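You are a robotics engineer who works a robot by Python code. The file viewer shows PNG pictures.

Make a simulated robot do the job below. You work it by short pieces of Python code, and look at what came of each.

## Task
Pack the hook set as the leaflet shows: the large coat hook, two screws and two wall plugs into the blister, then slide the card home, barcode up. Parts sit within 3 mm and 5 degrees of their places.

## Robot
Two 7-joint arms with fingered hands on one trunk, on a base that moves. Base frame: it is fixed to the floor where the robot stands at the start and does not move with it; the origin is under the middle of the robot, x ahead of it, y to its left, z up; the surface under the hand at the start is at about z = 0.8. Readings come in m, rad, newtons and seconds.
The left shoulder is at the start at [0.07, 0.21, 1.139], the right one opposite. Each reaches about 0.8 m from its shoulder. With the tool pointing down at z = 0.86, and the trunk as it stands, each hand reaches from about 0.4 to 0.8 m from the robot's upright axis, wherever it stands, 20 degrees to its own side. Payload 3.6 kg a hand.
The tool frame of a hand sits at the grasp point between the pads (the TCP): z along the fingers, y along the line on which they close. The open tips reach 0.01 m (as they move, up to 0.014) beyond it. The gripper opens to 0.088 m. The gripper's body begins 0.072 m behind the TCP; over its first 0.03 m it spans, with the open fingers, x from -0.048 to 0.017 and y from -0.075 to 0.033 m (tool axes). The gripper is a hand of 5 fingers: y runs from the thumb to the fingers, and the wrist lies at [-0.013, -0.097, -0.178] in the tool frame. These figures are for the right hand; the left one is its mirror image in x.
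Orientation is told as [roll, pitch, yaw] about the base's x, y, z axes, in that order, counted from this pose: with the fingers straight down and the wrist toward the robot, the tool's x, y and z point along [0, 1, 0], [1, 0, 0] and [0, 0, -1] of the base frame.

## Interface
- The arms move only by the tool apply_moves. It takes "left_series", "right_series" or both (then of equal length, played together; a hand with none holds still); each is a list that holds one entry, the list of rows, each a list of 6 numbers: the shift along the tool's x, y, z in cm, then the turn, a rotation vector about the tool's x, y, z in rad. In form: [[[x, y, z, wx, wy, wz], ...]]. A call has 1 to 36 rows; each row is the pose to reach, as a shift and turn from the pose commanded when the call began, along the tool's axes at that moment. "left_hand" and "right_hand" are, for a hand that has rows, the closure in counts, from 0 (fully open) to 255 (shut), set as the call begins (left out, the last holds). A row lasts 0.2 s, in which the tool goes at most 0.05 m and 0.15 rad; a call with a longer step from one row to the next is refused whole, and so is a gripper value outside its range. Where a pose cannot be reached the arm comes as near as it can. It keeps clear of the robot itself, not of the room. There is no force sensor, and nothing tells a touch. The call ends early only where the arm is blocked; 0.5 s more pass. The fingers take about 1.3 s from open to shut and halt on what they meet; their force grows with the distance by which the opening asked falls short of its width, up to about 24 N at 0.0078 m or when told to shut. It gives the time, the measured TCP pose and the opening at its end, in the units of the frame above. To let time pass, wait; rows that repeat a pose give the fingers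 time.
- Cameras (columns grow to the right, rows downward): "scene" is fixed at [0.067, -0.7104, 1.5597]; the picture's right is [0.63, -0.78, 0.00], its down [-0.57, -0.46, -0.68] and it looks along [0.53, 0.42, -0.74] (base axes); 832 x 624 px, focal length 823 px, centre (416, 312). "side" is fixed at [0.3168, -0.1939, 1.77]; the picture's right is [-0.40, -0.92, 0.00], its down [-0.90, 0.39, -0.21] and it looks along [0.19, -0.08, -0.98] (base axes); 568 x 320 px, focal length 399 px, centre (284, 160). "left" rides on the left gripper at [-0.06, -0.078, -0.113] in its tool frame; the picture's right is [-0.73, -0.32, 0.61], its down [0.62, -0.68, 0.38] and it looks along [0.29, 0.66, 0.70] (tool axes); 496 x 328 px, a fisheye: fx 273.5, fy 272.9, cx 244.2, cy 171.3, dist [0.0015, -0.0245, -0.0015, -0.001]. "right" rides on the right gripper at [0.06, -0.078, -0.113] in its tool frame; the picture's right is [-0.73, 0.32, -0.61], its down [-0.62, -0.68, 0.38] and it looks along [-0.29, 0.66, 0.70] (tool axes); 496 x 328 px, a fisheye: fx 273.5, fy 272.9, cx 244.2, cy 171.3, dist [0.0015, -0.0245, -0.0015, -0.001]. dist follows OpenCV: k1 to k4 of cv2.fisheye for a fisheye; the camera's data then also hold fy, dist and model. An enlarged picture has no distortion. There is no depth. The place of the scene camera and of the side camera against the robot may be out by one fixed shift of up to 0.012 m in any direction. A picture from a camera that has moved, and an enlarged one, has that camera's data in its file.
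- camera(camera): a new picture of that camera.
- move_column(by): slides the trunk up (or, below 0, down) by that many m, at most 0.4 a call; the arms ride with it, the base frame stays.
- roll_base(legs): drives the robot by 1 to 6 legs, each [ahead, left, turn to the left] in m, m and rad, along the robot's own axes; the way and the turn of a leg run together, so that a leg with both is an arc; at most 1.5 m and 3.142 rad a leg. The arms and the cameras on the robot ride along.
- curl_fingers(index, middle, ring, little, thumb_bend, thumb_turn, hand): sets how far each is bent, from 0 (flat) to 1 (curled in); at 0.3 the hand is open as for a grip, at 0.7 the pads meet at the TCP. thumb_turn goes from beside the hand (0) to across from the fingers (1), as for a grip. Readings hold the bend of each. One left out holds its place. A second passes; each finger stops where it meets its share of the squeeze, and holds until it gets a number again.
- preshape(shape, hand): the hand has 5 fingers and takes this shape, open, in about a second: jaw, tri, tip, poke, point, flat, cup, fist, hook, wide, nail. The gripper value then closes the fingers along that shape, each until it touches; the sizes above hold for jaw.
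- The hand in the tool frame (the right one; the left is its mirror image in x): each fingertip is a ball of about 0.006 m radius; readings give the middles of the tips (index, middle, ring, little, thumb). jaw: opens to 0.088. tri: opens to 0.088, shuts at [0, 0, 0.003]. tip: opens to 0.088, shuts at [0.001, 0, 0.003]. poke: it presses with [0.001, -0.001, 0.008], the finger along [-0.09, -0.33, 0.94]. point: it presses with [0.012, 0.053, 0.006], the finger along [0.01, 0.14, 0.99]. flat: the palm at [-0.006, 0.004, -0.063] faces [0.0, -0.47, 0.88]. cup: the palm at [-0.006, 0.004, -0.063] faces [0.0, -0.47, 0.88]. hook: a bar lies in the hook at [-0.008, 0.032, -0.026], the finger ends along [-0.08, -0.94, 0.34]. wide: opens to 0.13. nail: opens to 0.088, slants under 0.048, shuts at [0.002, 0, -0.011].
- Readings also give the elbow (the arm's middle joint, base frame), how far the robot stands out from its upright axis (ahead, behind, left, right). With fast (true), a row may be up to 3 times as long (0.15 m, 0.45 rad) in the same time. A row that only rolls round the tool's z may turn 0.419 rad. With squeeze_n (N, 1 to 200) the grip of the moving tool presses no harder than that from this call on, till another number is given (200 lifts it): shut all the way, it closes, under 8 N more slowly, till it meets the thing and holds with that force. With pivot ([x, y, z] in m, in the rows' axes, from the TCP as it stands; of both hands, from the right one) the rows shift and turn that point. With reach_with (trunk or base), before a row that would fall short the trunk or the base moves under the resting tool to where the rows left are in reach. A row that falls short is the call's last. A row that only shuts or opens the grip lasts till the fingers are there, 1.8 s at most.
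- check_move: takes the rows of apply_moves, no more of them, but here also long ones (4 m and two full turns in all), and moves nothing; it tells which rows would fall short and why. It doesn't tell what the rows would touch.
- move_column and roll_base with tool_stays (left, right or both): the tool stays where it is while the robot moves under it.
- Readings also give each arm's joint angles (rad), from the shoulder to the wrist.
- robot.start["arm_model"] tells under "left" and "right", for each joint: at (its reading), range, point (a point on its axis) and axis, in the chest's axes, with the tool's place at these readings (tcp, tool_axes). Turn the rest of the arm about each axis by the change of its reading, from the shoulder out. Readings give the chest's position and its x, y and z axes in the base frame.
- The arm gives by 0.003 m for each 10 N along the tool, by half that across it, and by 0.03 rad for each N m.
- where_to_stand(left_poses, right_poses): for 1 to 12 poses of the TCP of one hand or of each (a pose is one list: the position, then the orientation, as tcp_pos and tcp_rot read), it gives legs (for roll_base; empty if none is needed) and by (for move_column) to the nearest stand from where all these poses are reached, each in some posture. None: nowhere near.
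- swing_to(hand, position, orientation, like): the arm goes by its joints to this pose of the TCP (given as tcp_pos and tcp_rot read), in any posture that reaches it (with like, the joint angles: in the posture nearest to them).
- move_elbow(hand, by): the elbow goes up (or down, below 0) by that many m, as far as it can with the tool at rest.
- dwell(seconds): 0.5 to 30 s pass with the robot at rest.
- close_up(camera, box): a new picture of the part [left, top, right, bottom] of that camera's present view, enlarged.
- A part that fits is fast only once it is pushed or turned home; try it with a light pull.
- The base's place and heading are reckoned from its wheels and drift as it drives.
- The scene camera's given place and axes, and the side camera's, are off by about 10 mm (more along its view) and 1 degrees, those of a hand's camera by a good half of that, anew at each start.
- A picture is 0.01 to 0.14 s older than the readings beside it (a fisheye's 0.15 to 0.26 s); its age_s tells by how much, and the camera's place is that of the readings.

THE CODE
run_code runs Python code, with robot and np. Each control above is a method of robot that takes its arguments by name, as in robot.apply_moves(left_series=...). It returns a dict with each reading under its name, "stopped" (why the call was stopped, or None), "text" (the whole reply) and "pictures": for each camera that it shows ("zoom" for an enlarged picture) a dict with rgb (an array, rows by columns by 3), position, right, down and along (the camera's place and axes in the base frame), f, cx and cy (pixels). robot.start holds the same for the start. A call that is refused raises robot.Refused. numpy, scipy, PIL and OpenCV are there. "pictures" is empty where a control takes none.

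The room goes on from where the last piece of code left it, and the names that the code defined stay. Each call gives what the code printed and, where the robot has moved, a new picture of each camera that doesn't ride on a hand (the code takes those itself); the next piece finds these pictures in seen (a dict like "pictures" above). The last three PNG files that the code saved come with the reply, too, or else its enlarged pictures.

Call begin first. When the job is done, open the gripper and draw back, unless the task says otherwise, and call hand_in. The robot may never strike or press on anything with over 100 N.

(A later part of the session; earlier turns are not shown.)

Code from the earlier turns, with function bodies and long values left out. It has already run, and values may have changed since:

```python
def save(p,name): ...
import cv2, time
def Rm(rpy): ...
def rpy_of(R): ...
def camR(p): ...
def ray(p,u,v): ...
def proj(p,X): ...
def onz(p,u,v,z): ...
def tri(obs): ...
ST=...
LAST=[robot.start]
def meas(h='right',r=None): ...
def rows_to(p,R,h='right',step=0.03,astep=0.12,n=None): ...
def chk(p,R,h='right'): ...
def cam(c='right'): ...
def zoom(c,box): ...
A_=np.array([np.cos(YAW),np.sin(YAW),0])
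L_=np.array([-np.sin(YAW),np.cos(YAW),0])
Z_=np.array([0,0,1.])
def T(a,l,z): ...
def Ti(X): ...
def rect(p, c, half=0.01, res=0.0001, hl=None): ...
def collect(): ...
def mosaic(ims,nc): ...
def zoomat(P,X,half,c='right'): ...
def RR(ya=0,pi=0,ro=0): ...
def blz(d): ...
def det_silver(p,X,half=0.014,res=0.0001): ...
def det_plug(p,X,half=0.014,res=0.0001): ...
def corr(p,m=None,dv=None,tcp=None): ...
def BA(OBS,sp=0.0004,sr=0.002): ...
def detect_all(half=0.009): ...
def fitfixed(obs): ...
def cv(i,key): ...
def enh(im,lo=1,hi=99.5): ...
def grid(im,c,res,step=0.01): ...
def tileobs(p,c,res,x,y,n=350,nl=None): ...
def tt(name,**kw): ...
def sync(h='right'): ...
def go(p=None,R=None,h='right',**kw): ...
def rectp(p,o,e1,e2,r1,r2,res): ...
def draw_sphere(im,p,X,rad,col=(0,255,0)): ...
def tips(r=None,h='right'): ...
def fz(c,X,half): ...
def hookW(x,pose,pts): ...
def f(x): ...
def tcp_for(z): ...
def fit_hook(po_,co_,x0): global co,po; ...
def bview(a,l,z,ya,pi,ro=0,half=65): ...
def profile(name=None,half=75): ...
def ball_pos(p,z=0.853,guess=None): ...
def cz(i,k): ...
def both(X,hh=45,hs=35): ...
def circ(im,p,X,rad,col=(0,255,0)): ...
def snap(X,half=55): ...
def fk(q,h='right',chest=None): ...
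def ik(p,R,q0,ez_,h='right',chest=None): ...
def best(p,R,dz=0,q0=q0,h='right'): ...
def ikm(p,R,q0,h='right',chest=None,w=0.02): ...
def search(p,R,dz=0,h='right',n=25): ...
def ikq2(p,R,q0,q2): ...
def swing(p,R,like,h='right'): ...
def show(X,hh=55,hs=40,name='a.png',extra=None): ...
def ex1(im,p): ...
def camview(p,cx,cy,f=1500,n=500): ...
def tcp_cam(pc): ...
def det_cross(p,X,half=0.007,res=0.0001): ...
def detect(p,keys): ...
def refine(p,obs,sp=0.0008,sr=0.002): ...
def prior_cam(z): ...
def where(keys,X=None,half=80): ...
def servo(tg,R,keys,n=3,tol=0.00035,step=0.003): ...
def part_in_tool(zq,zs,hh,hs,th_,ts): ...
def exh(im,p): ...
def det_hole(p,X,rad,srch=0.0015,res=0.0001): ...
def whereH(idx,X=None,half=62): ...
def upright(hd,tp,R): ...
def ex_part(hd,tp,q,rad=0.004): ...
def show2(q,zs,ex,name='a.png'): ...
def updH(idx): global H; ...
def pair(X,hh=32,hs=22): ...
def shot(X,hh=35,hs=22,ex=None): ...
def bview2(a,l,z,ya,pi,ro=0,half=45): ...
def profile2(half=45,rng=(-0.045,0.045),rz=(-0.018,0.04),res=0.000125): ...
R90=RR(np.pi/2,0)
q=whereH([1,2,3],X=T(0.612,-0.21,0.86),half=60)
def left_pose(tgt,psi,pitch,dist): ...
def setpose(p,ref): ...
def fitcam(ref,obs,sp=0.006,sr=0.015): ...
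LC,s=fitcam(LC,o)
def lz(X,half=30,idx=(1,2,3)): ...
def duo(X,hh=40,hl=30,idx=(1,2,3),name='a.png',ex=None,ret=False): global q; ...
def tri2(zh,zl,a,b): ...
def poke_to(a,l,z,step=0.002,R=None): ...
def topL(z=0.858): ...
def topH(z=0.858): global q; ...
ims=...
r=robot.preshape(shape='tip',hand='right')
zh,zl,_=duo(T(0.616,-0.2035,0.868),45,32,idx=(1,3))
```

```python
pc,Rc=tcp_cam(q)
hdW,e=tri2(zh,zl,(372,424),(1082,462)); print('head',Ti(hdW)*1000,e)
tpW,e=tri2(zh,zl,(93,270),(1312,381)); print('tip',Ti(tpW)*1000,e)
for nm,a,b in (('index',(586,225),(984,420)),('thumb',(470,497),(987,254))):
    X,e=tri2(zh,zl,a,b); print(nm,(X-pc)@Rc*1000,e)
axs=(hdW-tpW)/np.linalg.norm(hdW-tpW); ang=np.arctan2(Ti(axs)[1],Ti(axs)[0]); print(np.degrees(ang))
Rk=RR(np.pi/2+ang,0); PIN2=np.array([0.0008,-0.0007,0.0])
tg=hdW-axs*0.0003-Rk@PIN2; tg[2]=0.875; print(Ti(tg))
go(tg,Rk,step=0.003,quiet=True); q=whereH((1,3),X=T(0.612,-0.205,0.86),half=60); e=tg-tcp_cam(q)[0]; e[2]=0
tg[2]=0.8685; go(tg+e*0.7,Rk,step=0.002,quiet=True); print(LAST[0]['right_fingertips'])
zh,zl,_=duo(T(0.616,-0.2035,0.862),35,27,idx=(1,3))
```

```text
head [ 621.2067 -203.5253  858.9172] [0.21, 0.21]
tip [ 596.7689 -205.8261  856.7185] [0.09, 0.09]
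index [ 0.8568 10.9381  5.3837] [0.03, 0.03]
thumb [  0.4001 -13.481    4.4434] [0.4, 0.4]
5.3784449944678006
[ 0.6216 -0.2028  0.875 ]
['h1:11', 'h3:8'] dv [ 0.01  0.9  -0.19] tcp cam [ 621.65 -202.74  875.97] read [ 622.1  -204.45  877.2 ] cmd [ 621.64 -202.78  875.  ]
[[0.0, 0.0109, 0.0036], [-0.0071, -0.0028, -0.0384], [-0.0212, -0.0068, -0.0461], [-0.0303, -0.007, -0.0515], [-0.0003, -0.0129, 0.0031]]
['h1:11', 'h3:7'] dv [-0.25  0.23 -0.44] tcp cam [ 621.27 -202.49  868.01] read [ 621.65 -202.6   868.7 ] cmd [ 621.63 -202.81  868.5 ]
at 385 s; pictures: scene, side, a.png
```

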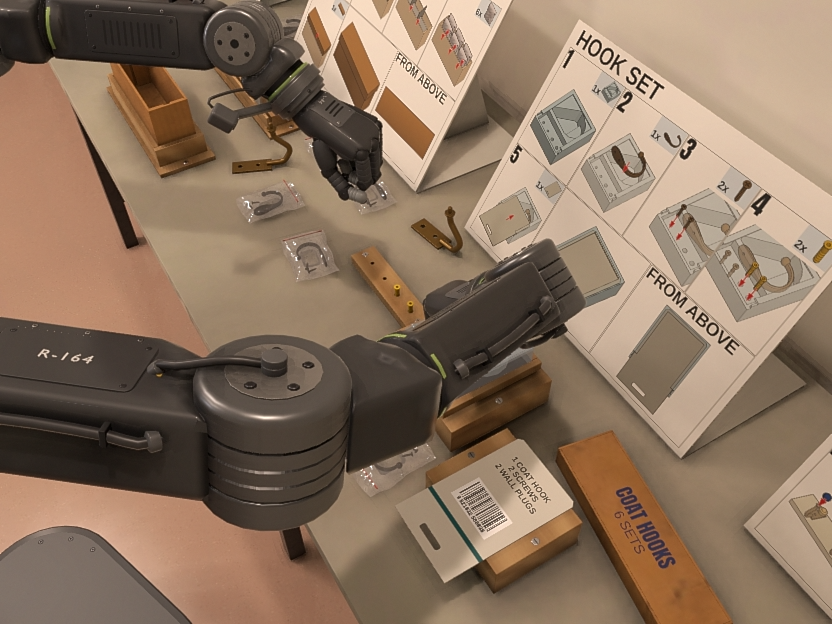

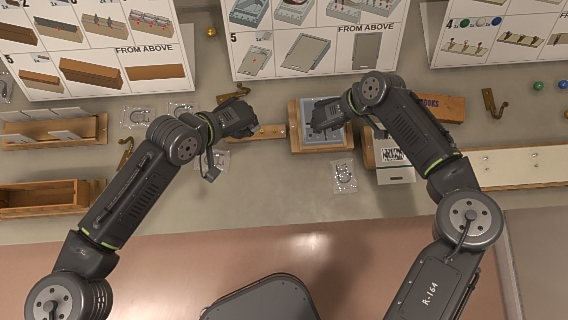

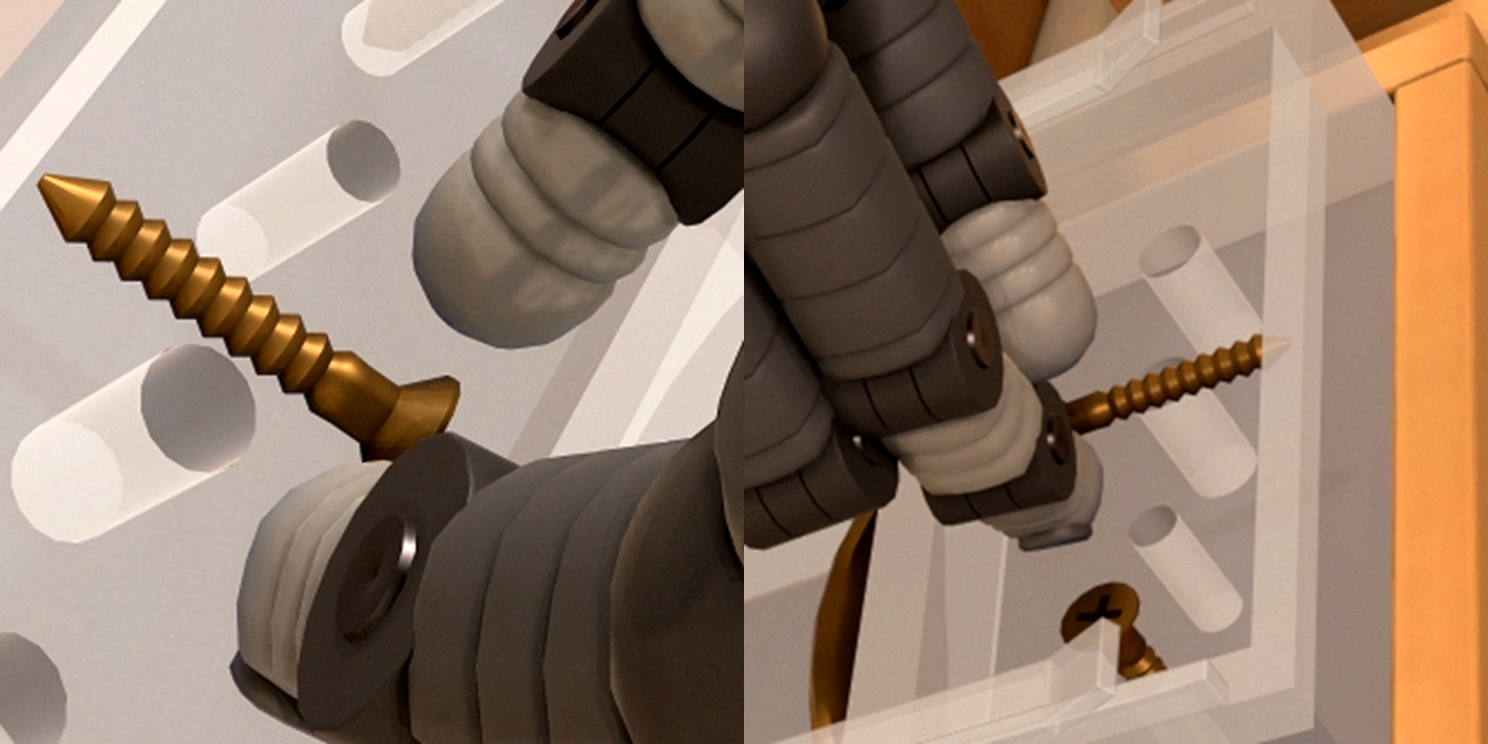

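```python
p0=ST['right']['p'].copy()
def idx_px(X=None):
    LAST[0]=robot.dwell(seconds=0.5); z=setpose(zoomat(LC,T(0.62,-0.2035,0.862),27,'left'),LC); return z
zs_=[]
for z in (0.8685,0.8672,0.866,0.8648):
    p0[2]=z; r=go(p0,quiet=True); zz=idx_px(); zs_.append(enh(zz['rgb'])[150:420,100:300]); print(z,Ti(meas()[0]),r['right_fingertips'][0],r['right_fingertips'][4]); q=whereH((1,3),X=T(0.612,-0.205,0.86),half=60)
save(cv2.resize(np.hstack(zs_),None,fx=2,fy=2,interpolation=cv2.INTER_CUBIC),'a.png')
```

```text
0.8685 [ 0.6216 -0.2025  0.8687] [0.0, 0.0109, 0.0036] [-0.0003, -0.0129, 0.0031]
['h1:11', 'h3:7'] dv [-0.41  0.17 -0.34] tcp cam [ 621.16 -202.61  868.05] read [ 621.65 -202.6   868.6 ] cmd [ 621.63 -202.81  868.5 ]
0.8672 [ 0.622  -0.2036  0.8673] [0.0, 0.0109, 0.0036] [0.0003, -0.0135, 0.0033]
['h1:10', 'h3:7'] dv [-0.58  1.28  0.03] tcp cam [ 620.87 -202.3   867.04] read [ 621.99 -203.54  867.2 ] cmd [ 621.63 -202.81  867.2 ]
0.866 [ 0.6219 -0.2041  0.8669] [0.0008, 0.009, 0.0029] [-0.001, -0.0122, 0.0017]
['h1:11', 'h3:7'] dv [-0.46  1.25 -0.07] tcp cam [ 620.84 -202.7   866.64] read [ 621.72 -204.27  867.5 ] cmd [ 621.63 -202.81  866.  ]
0.8648 [ 0.6221 -0.204   0.8675] [-0.0004, 0.0105, 0.0026] [0.0003, -0.0119, 0.0026]
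['h1:10', 'h3:7'] dv [-0.4   0.77  0.19] tcp cam [ 621.05 -202.18  866.61] read [ 621.58 -202.41  867.8 ] cmd [ 621.63 -202.81  864.8 ]
at 391 s; pictures: scene, side, a.png
```

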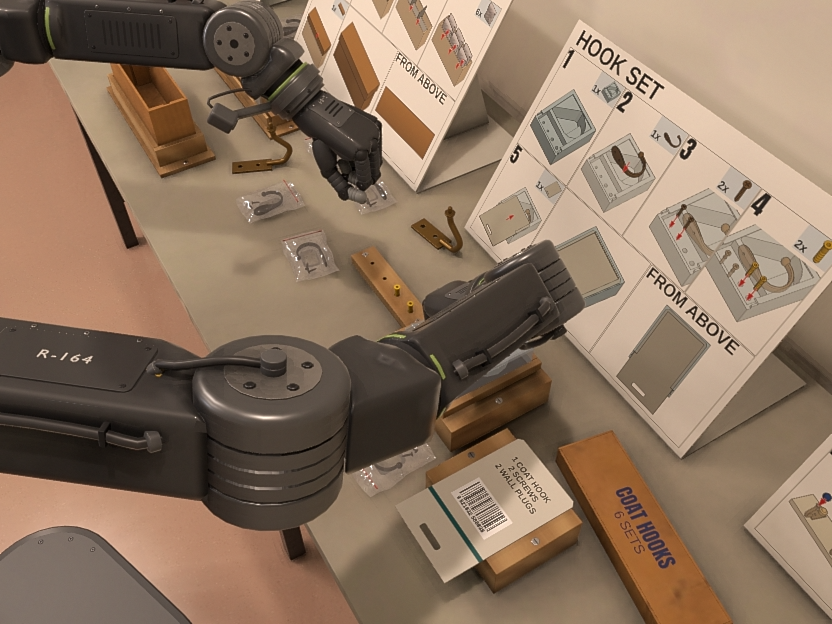

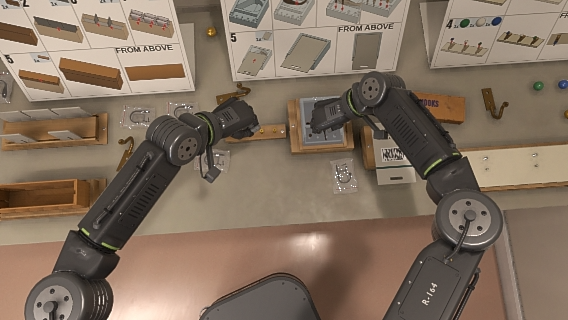

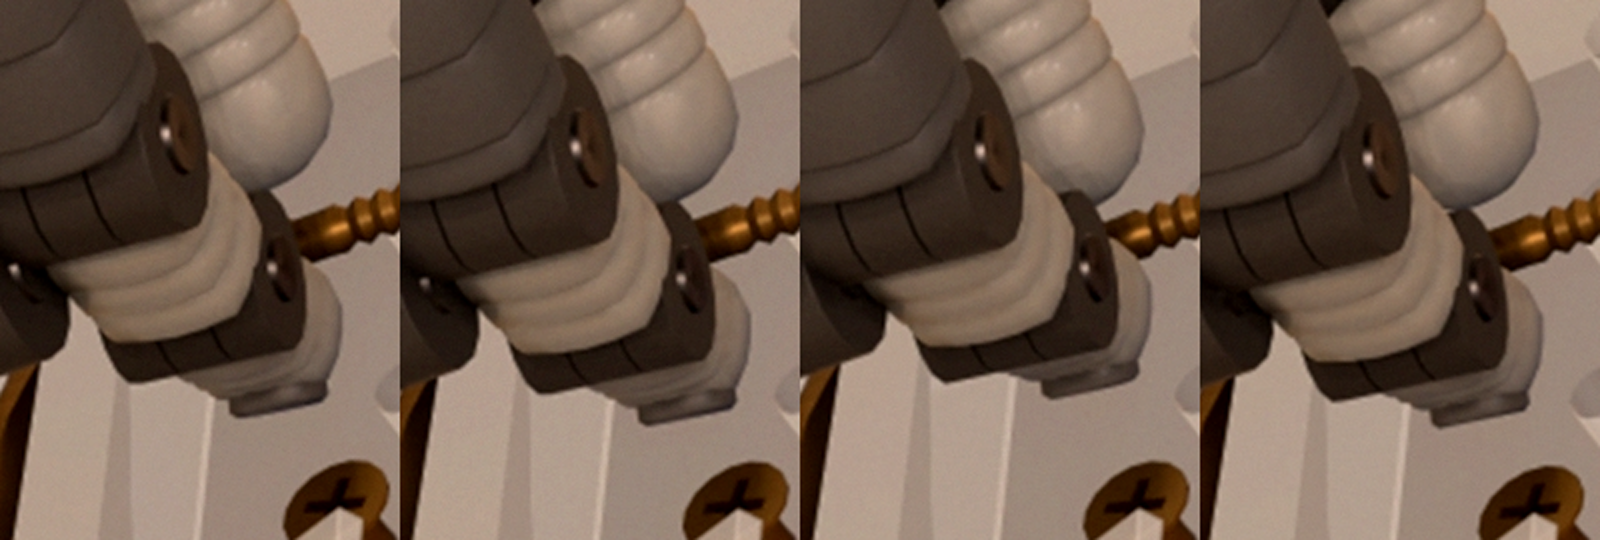

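```python
p0[2]=0.8685; go(p0,quiet=True); p0[2]=0.8672; go(p0,quiet=True)
r=go(grip=238,hold=5,squeeze_n=2); print(r['right_fingertips'],r['right_bend'])
zh,zl,_=duo(T(0.616,-0.2035,0.862),35,27,idx=(1,3))
```

```text
at [ 0.5171 -0.4011  0.8683] rpy [0.005 0.002 1.319] err mm [ 0.6862 -0.003   1.1   ] gap 0.0024 t 395.1
[[0.0007, 0.008, 0.0037], [-0.0074, -0.0032, -0.0419], [-0.0214, -0.0063, -0.048], [-0.0289, -0.0072, -0.0529], [0.0004, -0.008, 0.0028]] [0.67, 0.95, 0.96, 0.97, 0.69, 1.0]
['h1:11', 'h3:7'] dv [-0.84  0.9  -0.27] tcp cam [ 620.91 -202.39  867.16] read [ 622.31 -202.68  868.  ] cmd [ 621.63 -202.81  867.2 ]
at 396 s; pictures: scene, side, a.png
```

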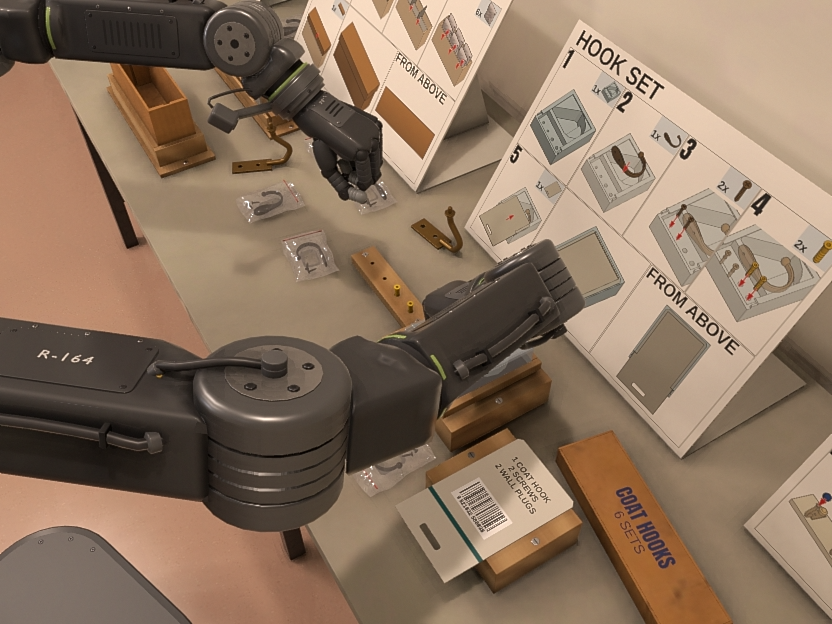

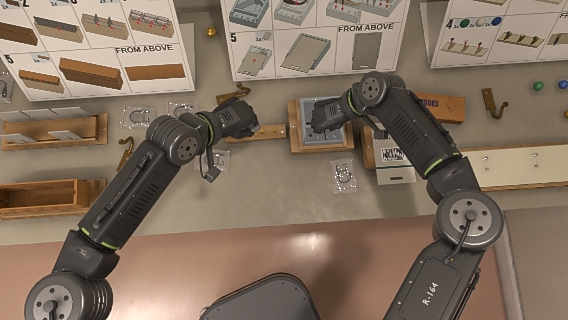

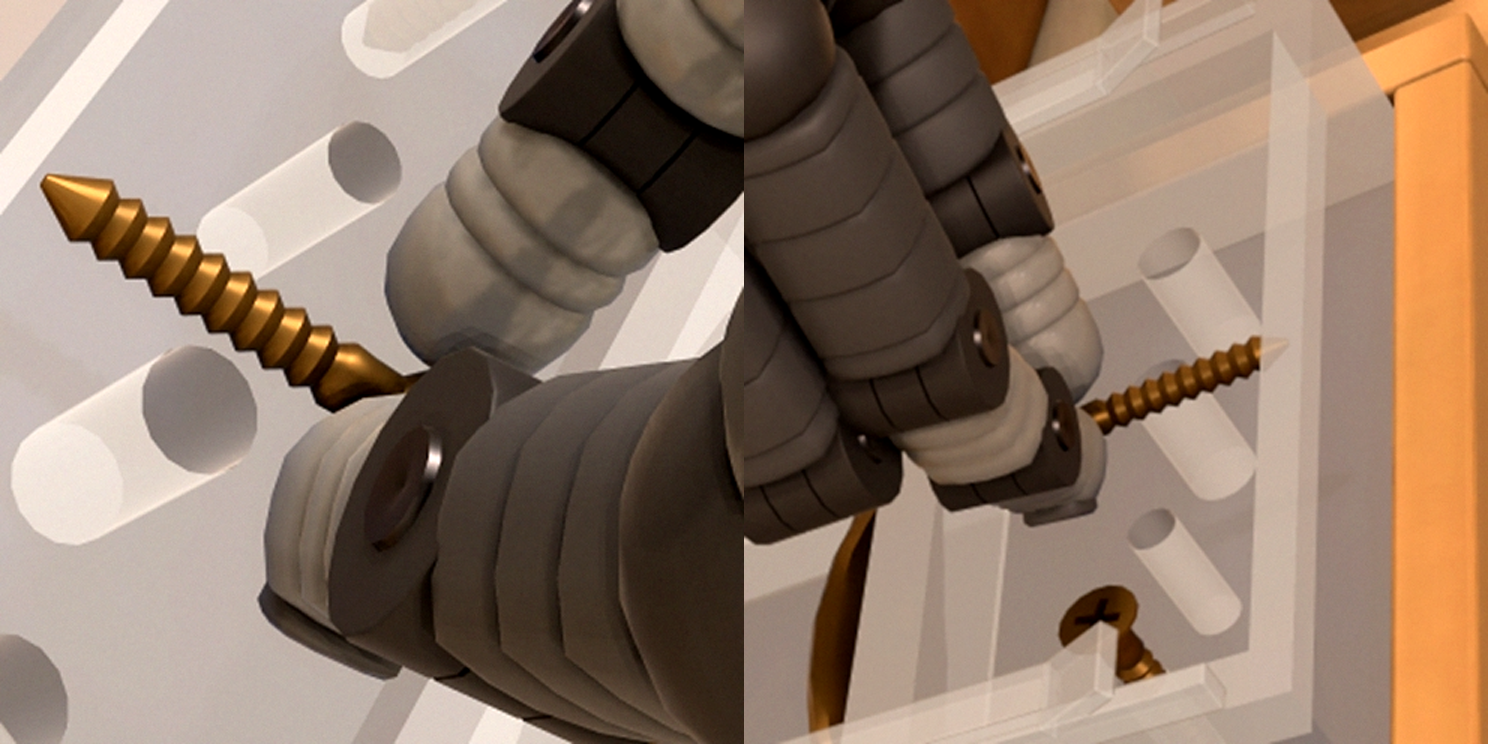

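```python
p0[2]=0.872; r=go(p0,step=0.0025); print(r['right_fingertips'])
zh,zl,_=duo(T(0.616,-0.2035,0.862),35,27,idx=(1,3))
```

```text
at [ 0.5162 -0.4016  0.8722] rpy [0.005 0.002 1.319] err mm [-0.2138 -0.503   0.2   ] gap 0.0067 t 396.6
[[0.001, 0.0083, 0.0023], [-0.007, -0.0034, -0.0405], [-0.021, -0.0061, -0.0473], [-0.031, -0.0064, -0.0517], [-0.0004, -0.0086, 0.003]]
['h1:11', 'h3:7'] dv [-0.95  0.71 -0.48] tcp cam [ 620.62 -202.64  871.79] read [ 621.54 -203.49  872.2 ] cmd [ 621.63 -202.81  872.  ]
at 397 s; pictures: scene, side, a.png
```

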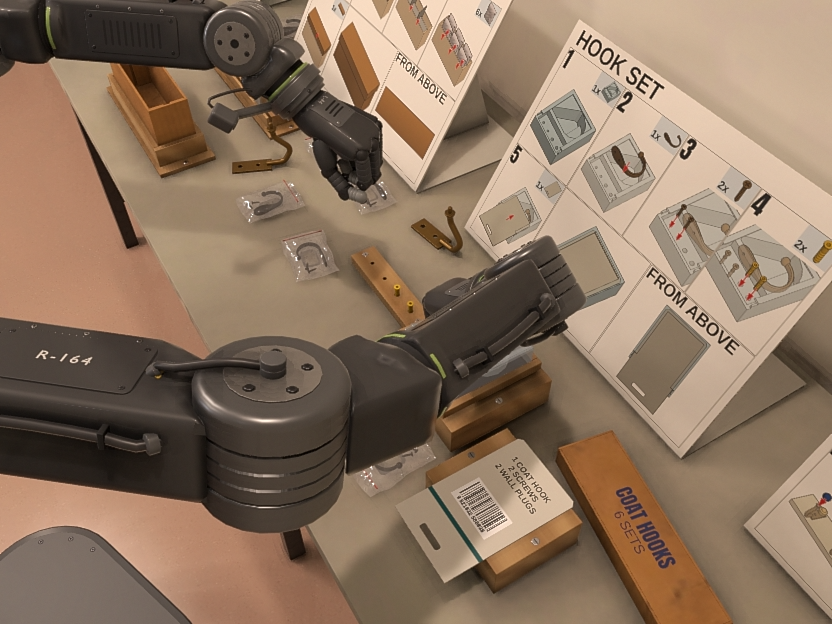

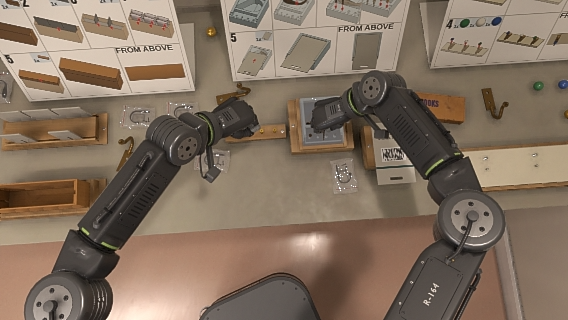

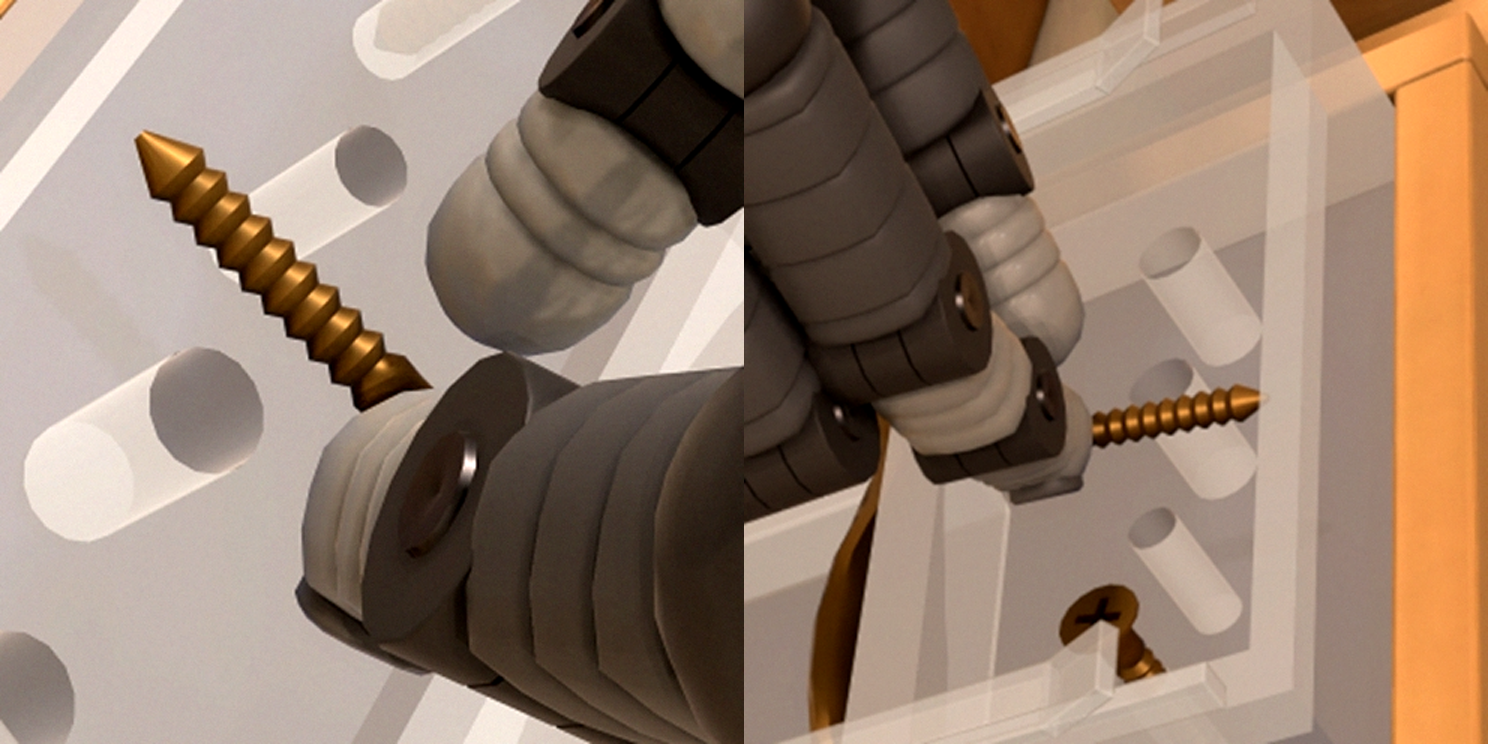

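```python
go(grip=222,hold=2,quiet=True); p0[2]=0.905; go(p0,step=0.008,quiet=True)
a=topH(); b=topL(); save(np.hstack([b,a]),'b.png')
pp_=T(0.60,-0.21,0.93)
vx=LC['position']-pp_; vx/=np.linalg.norm(vx); vy=np.cross(-Z_,vx); vy/=np.linalg.norm(vy); Rv2=np.stack([vx,vy,np.cross(vx,vy)],1); print(rpy_of(Rv2),chk(pp_,Rv2)[:200])
go(p0+Z_*0.025,quiet=True); go(pp_,Rv2)
r=robot.preshape(shape='nail',hand='right'); ims=[]
def profileL(rng=(-0.05,0.05),rz=(-0.012,0.045),res=0.000125,x0=0.003):
    LAST[0]=robot.dwell(seconds=0.5); p,R=meas(); p=0.5*(p+ST['right']['p'])+R[:,0]*x0; z=setpose(zoomat(LC,p-R[:,2]*0.015,60,'left'),LC)
    return rectp(z,p,R[:,1],-R[:,2],rng,rz,res)
for g in (215,235,246,255):
    r=go(grip=g,hold=5,quiet=True,squeeze_n=3); print('nail',g,r['right_finger_gap'],r['right_fingertips'][0],r['right_fingertips'][4]); ims.append(profileL())
save(mosaic(ims,2),'a.png')
```

```text
['h1:10', 'h2:9', 'h3:7'] dv [-1.2   0.6  -0.39] tcp cam [ 620.75 -202.78  905.1 ] read [ 622.42 -202.96  905.9 ] cmd [ 621.63 -202.81  905.  ]
[ 0.4839 -0.      0.0281] every row is in reach
right fingertips at the last pose, as now bent (base frame): [[0.505, -0.399, 0.928], [0.492, -0.426, 0.963], [0.489, -0.441, 0.962], [0.489, -0.453, 0.962], [0.482, -0.4, 0.929]
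at [ 0.494  -0.4004  0.9317] rpy [0.487 0.005 0.031] err mm [0.376  0.1439 1.7   ] gap 0.0117 t 404.0
nail 215 0.015 [0.0025, 0.0133, -0.0108] [0.0018, -0.0132, -0.0121]
nail 235 0.0065 [0.0033, 0.0096, -0.0107] [0.0014, -0.0101, -0.011]
nail 246 0.0029 [0.0032, 0.0078, -0.0103] [0.0021, -0.0079, -0.0108]
nail 255 0.0 [0.0034, 0.0043, -0.0113] [0.0023, -0.0047, -0.0125]
at 415 s; pictures: scene, side, b.png, a.png
```

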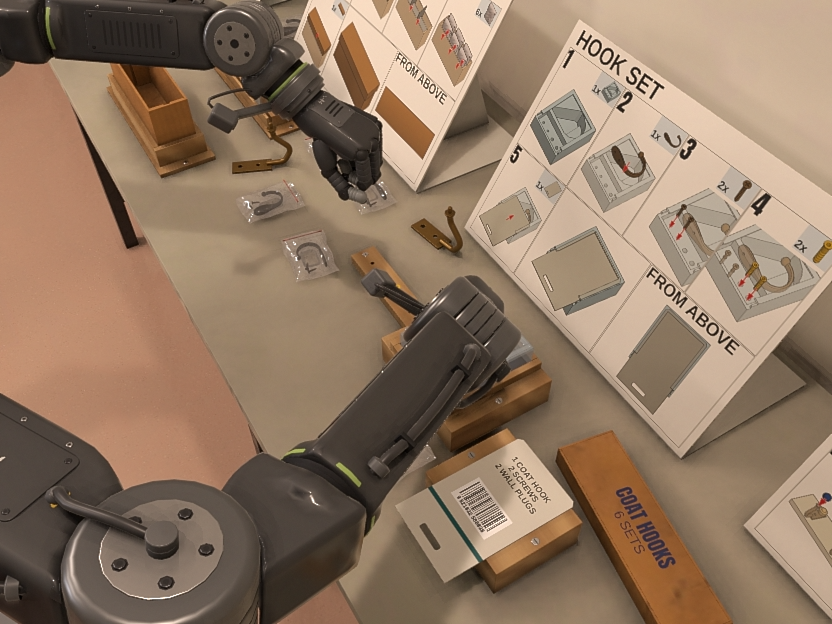

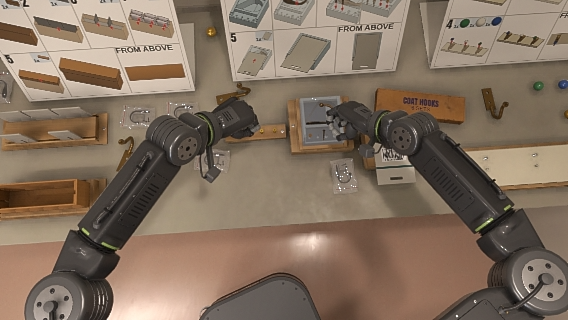

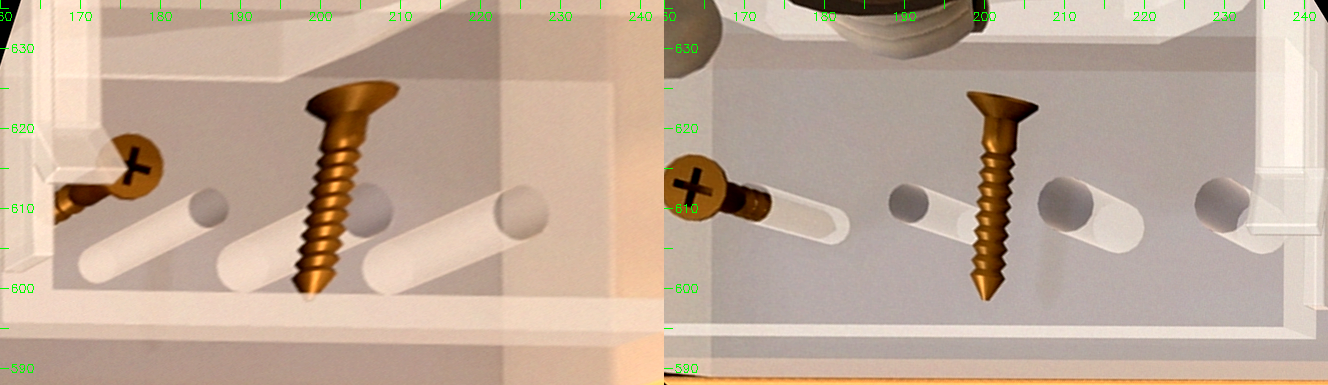

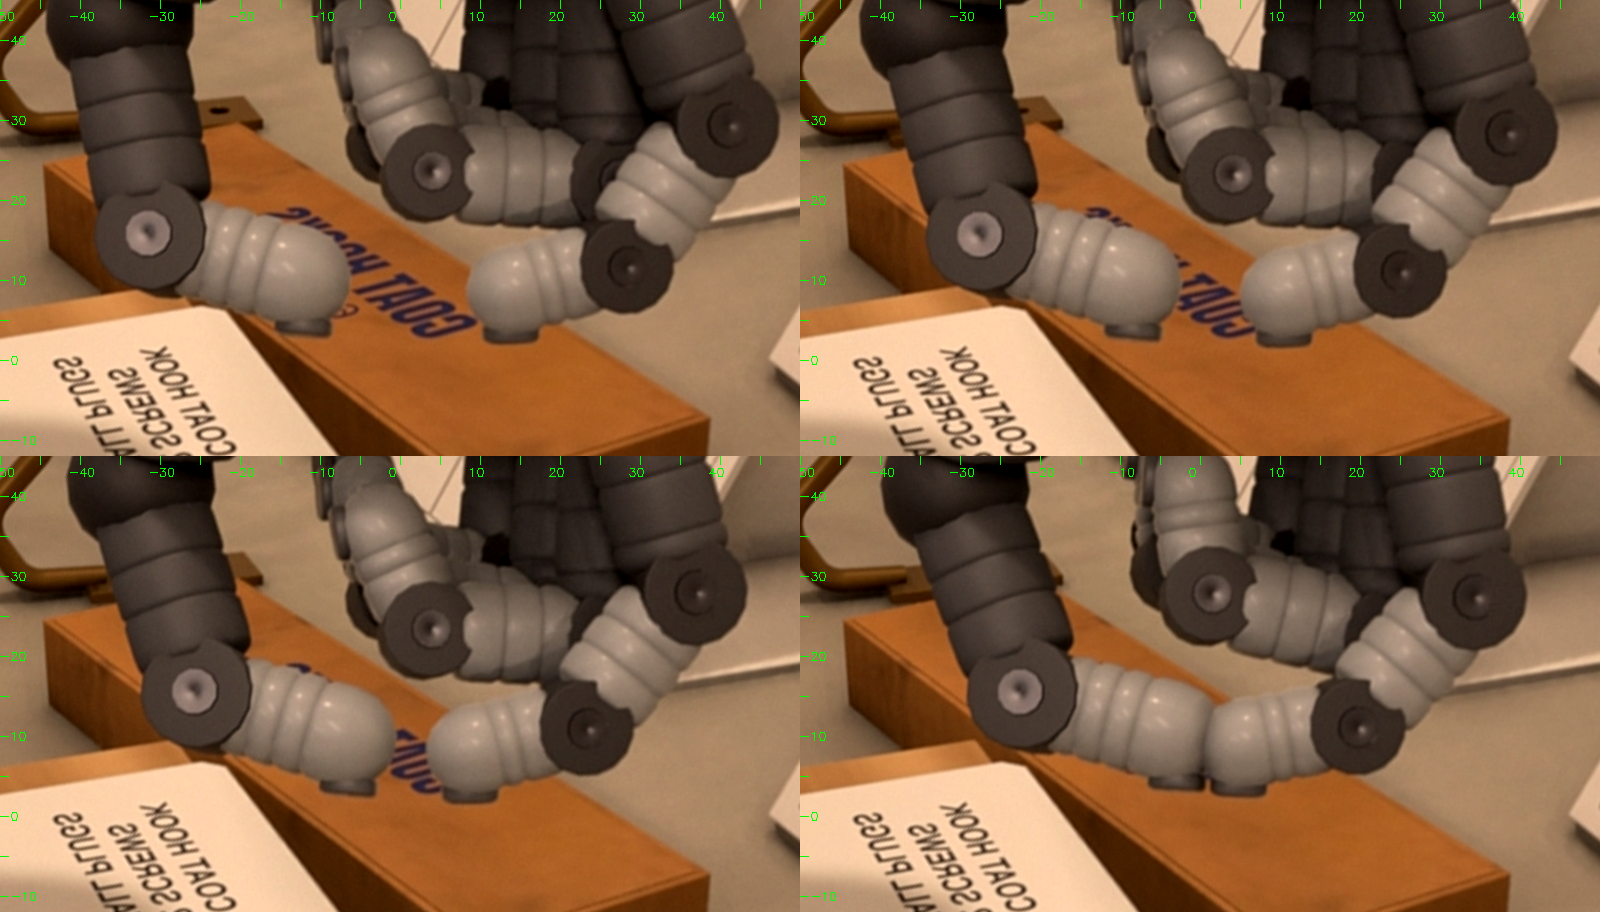

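```python
r=go(grip=215,hold=2,quiet=True); r=go(grip=240,hold=3,quiet=True,squeeze_n=5)
NP=np.array([0.003,0.0,-0.0023])
def nail_to(a,l,z,R=None,step=0.003,**kw):
    R=R90 if R is None else R
    return go(T(a,l,z)-R@NP,R,step=step,quiet=True,**kw)
nail_to(0.6155,-0.2028,0.925,step=0.02); nail_to(0.6155,-0.2028,0.875,step=0.008); print(LAST[0]['right_fingertips'])
zh,zl,_=duo(T(0.612,-0.2028,0.868),62,45,idx=(1,2,3))
```

```text
[[0.0025, 0.0088, -0.0108], [-0.0082, -0.0025, -0.0388], [-0.0212, -0.0059, -0.0466], [-0.0303, -0.0071, -0.0521], [0.0023, -0.0089, -0.0118]]
['h1:11', 'h2:9', 'h3:8'] dv [-1.12  0.87 -0.26] tcp cam [ 617.89 -202.76  872.74] read [ 619.59 -203.66  872.7 ] cmd [ 618.5 -202.8  872.7]
at 423 s; pictures: scene, side, a.png
```

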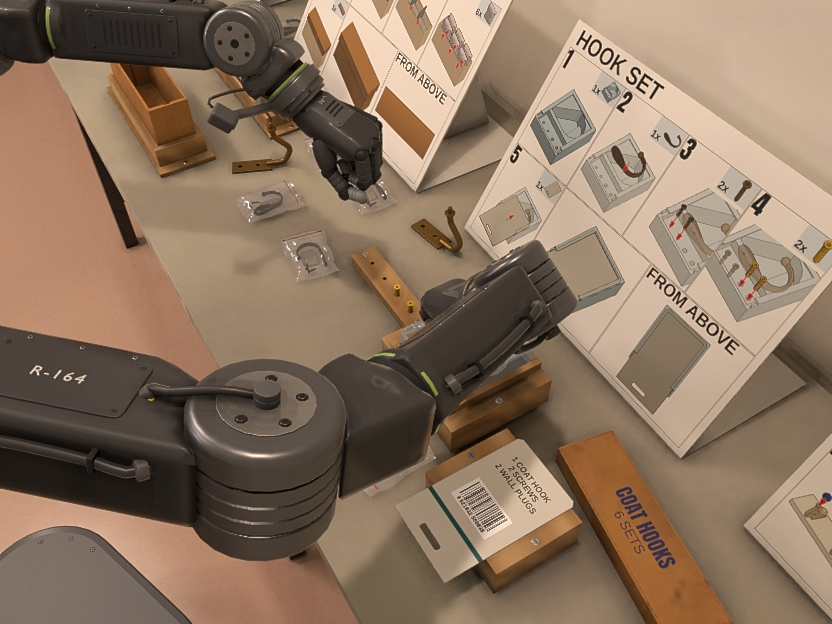

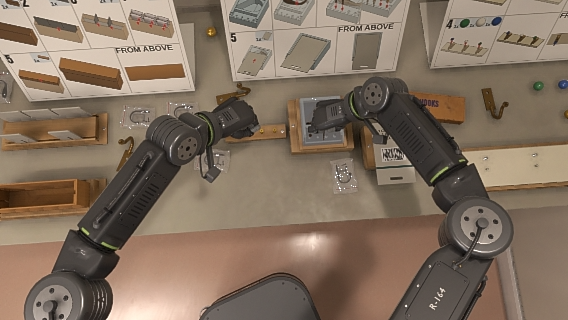

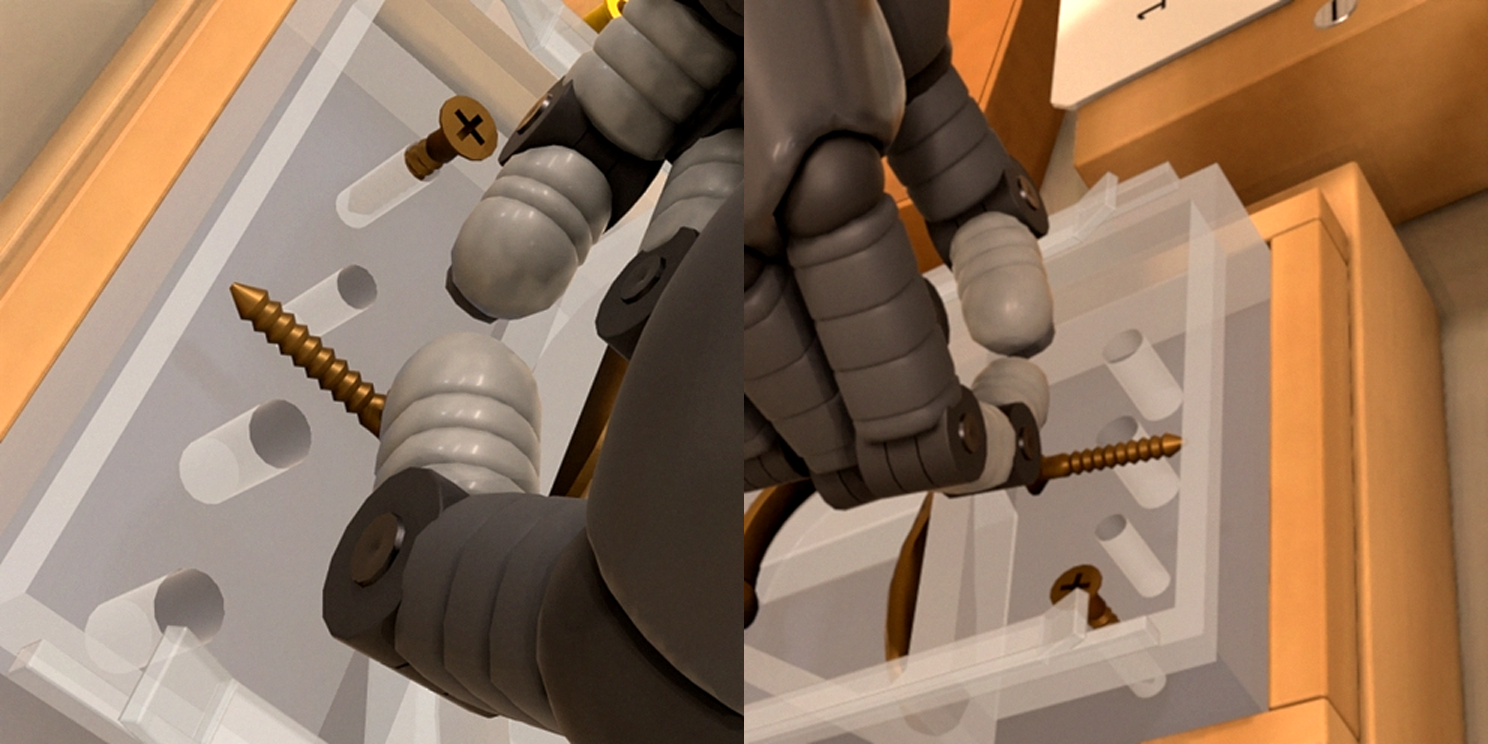

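```python
pc,Rc=tcp_cam(q)
for nm,a,b in (('index',(513,257),(1010,395)),('thumb',(466,408),(1008,305)),('iDIP',(535,113),(1026,444)),('tIP',(378,548),(1027,192)),('tip',(231,287),(1182,441)),('s1',(468,128),(1076,585))):
    X,e=tri2(zh,zl,a,b); print(nm,np.round(Ti(X)*1000,1),np.round((X-pc)@Rc*1000,1),e)
nail_to(0.6155,-0.2028,0.864,step=0.003)
zh,zl,_=duo(T(0.612,-0.2028,0.862),62,45,idx=(1,2,3))
```

```text
index [ 614.5 -194.7  882.2] [ 3.4  8.1 -9.4] [0.13, 0.13]
thumb [ 615.1 -212.7  883.9] [  2.8 -10.  -11.2] [0.08, 0.08]
iDIP [ 609.6 -180.4  884.5] [  8.2  22.3 -11.8] [0.36, 0.36]
tIP [ 610.6 -231.   888.8] [  7.4 -28.3 -15.9] [0.15, 0.15]
tip [ 599.2 -199.8  857.1] [18.6  3.  15.7] [0.38, 0.38]
s1 [ 611.2 -169.5  865.2] [ 6.6 33.3  7.5] [0.16, 0.16]
['h1:11', 'h2:9', 'h3:8'] dv [-0.26  0.22 -0.29] tcp cam [ 618.89 -202.44  861.59] read [ 619.31 -202.59  861.7 ] cmd [ 618.5 -202.8  861.7]
at 425 s; pictures: scene, side, a.png
```

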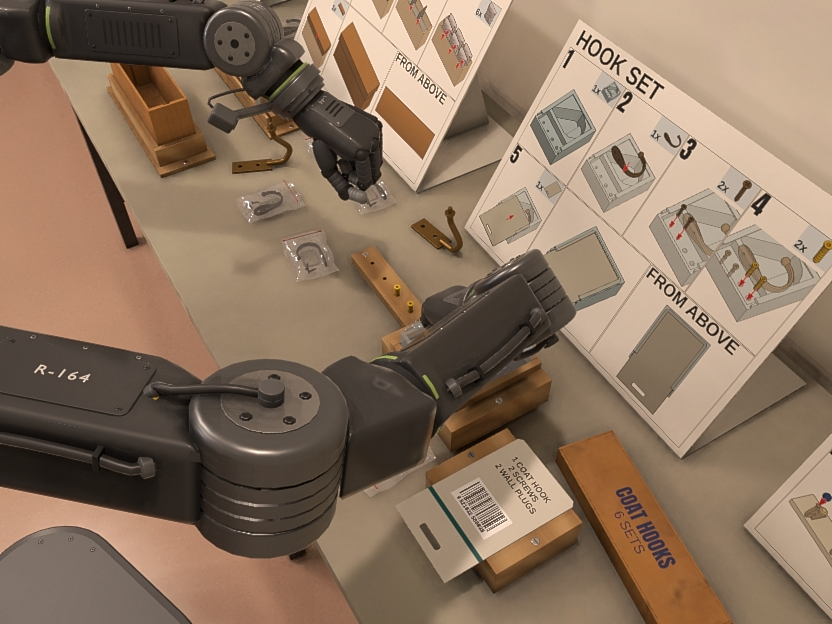

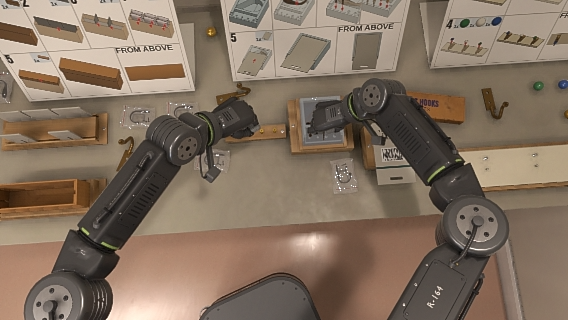

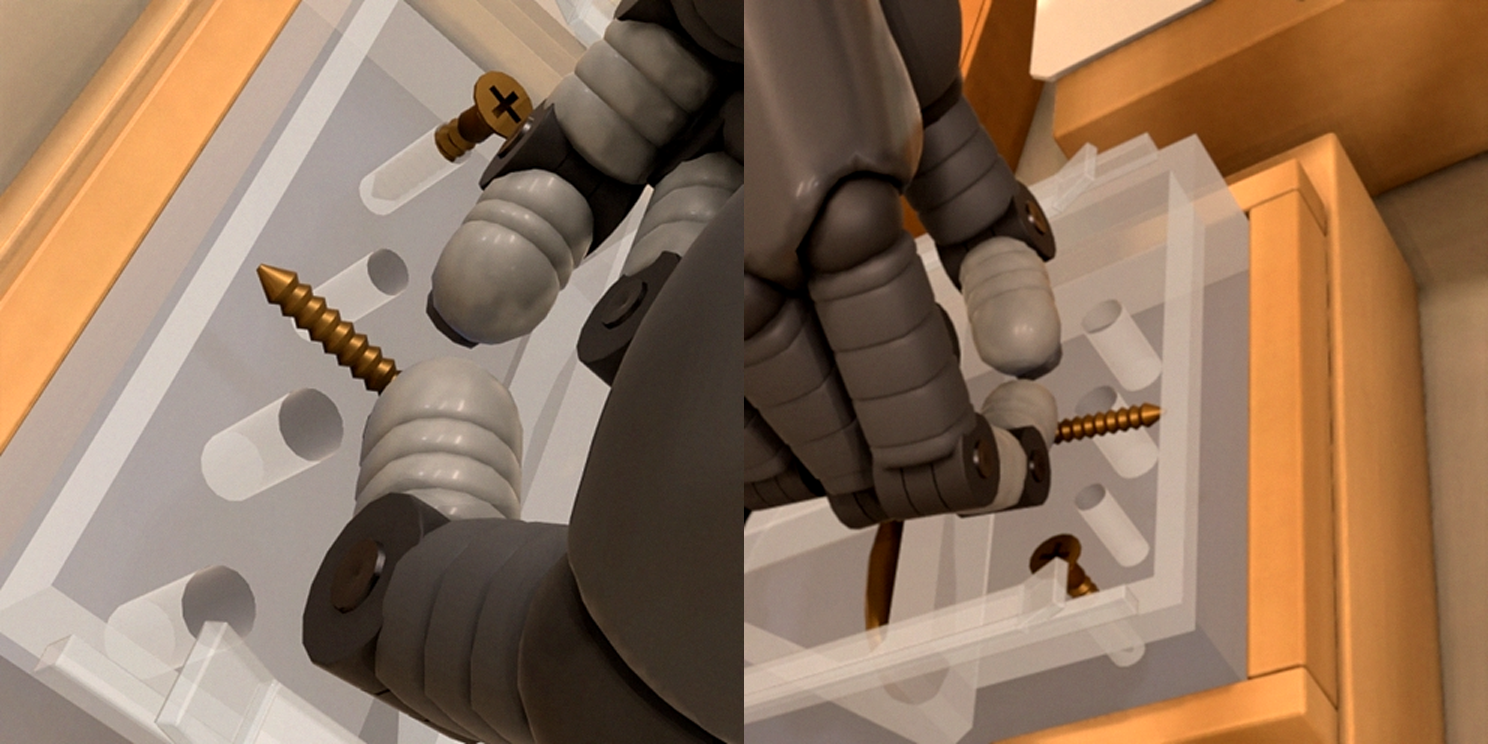

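```python
nail_to(0.6148,-0.2023,0.8585,step=0.002); nail_to(0.6148,-0.2023,0.8552,step=0.001); print(LAST[0]['right_fingertips'])
zh,zl,_=duo(T(0.612,-0.2028,0.860),50,35,idx=(1,2,3))
```

```text
[[0.0025, 0.0088, -0.0108], [-0.0082, -0.0025, -0.0388], [-0.0212, -0.0059, -0.0466], [-0.0303, -0.0071, -0.0521], [0.0023, -0.0089, -0.0118]]
['h1:6', 'h2:7', 'h3:7'] dv [-0.46  0.95  0.25] tcp cam [ 617.46 -201.54  853.29] read [ 618.23 -202.55  852.7 ] cmd [ 617.8 -202.3  852.9]
at 427 s; pictures: scene, side, a.png
```

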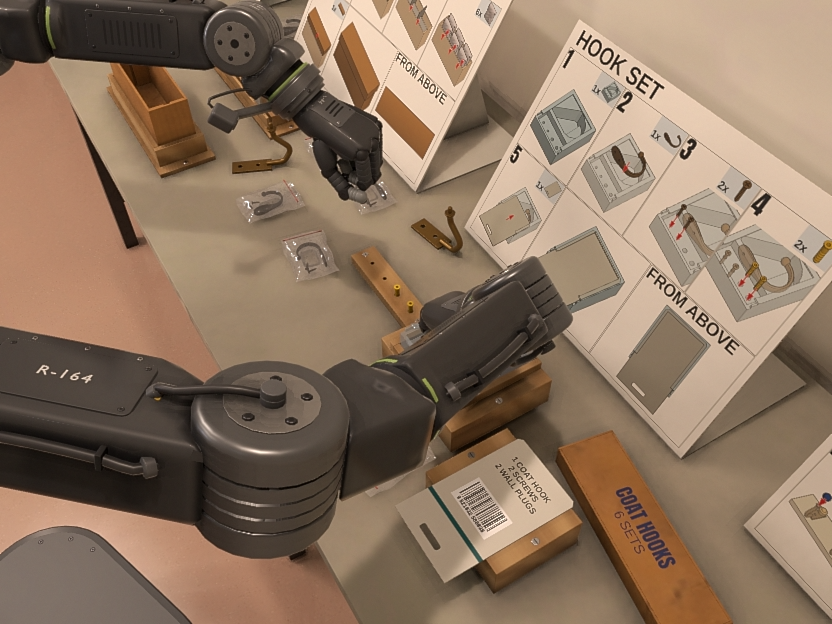

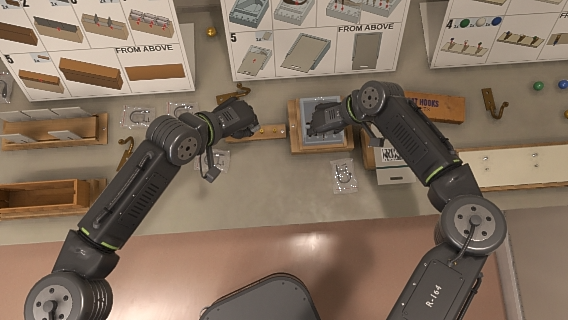

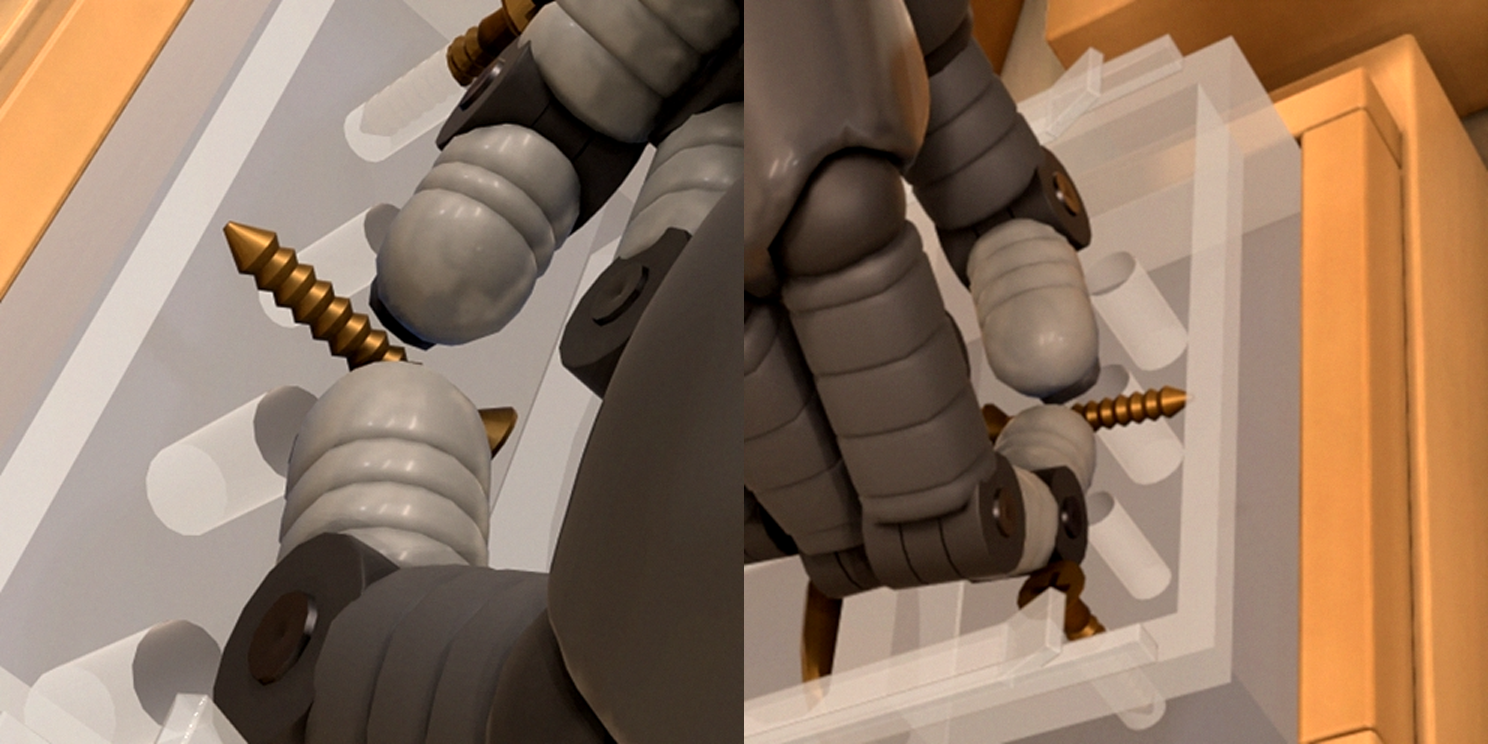

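```python
import inspect
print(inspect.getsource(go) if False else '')
r=meas('right') if False else None
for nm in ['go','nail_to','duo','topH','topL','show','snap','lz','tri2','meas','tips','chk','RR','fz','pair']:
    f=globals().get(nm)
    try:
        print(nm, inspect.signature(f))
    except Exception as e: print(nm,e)
print(ST)
print(R90)
zh,zl,img=duo(T(0.612,-0.2,0.857),0.022,0.022,[2,3]) if False else (None,None,None)
```

```text
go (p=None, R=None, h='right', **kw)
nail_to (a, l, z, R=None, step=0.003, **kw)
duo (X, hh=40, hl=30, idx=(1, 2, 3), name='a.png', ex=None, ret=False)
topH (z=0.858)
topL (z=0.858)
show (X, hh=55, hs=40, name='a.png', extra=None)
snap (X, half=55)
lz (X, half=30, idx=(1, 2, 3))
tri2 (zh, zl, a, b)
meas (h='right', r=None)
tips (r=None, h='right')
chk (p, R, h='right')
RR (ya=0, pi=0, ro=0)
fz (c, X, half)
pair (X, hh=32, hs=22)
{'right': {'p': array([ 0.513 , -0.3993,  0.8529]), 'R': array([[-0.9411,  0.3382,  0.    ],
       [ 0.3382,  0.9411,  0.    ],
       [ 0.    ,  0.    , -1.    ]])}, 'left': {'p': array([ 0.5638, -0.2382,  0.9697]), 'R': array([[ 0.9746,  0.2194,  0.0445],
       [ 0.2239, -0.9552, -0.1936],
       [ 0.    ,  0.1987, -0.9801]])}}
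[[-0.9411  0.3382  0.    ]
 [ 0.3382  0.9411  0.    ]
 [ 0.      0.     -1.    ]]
at 427 s; pictures: none, as the robot has not moved
```

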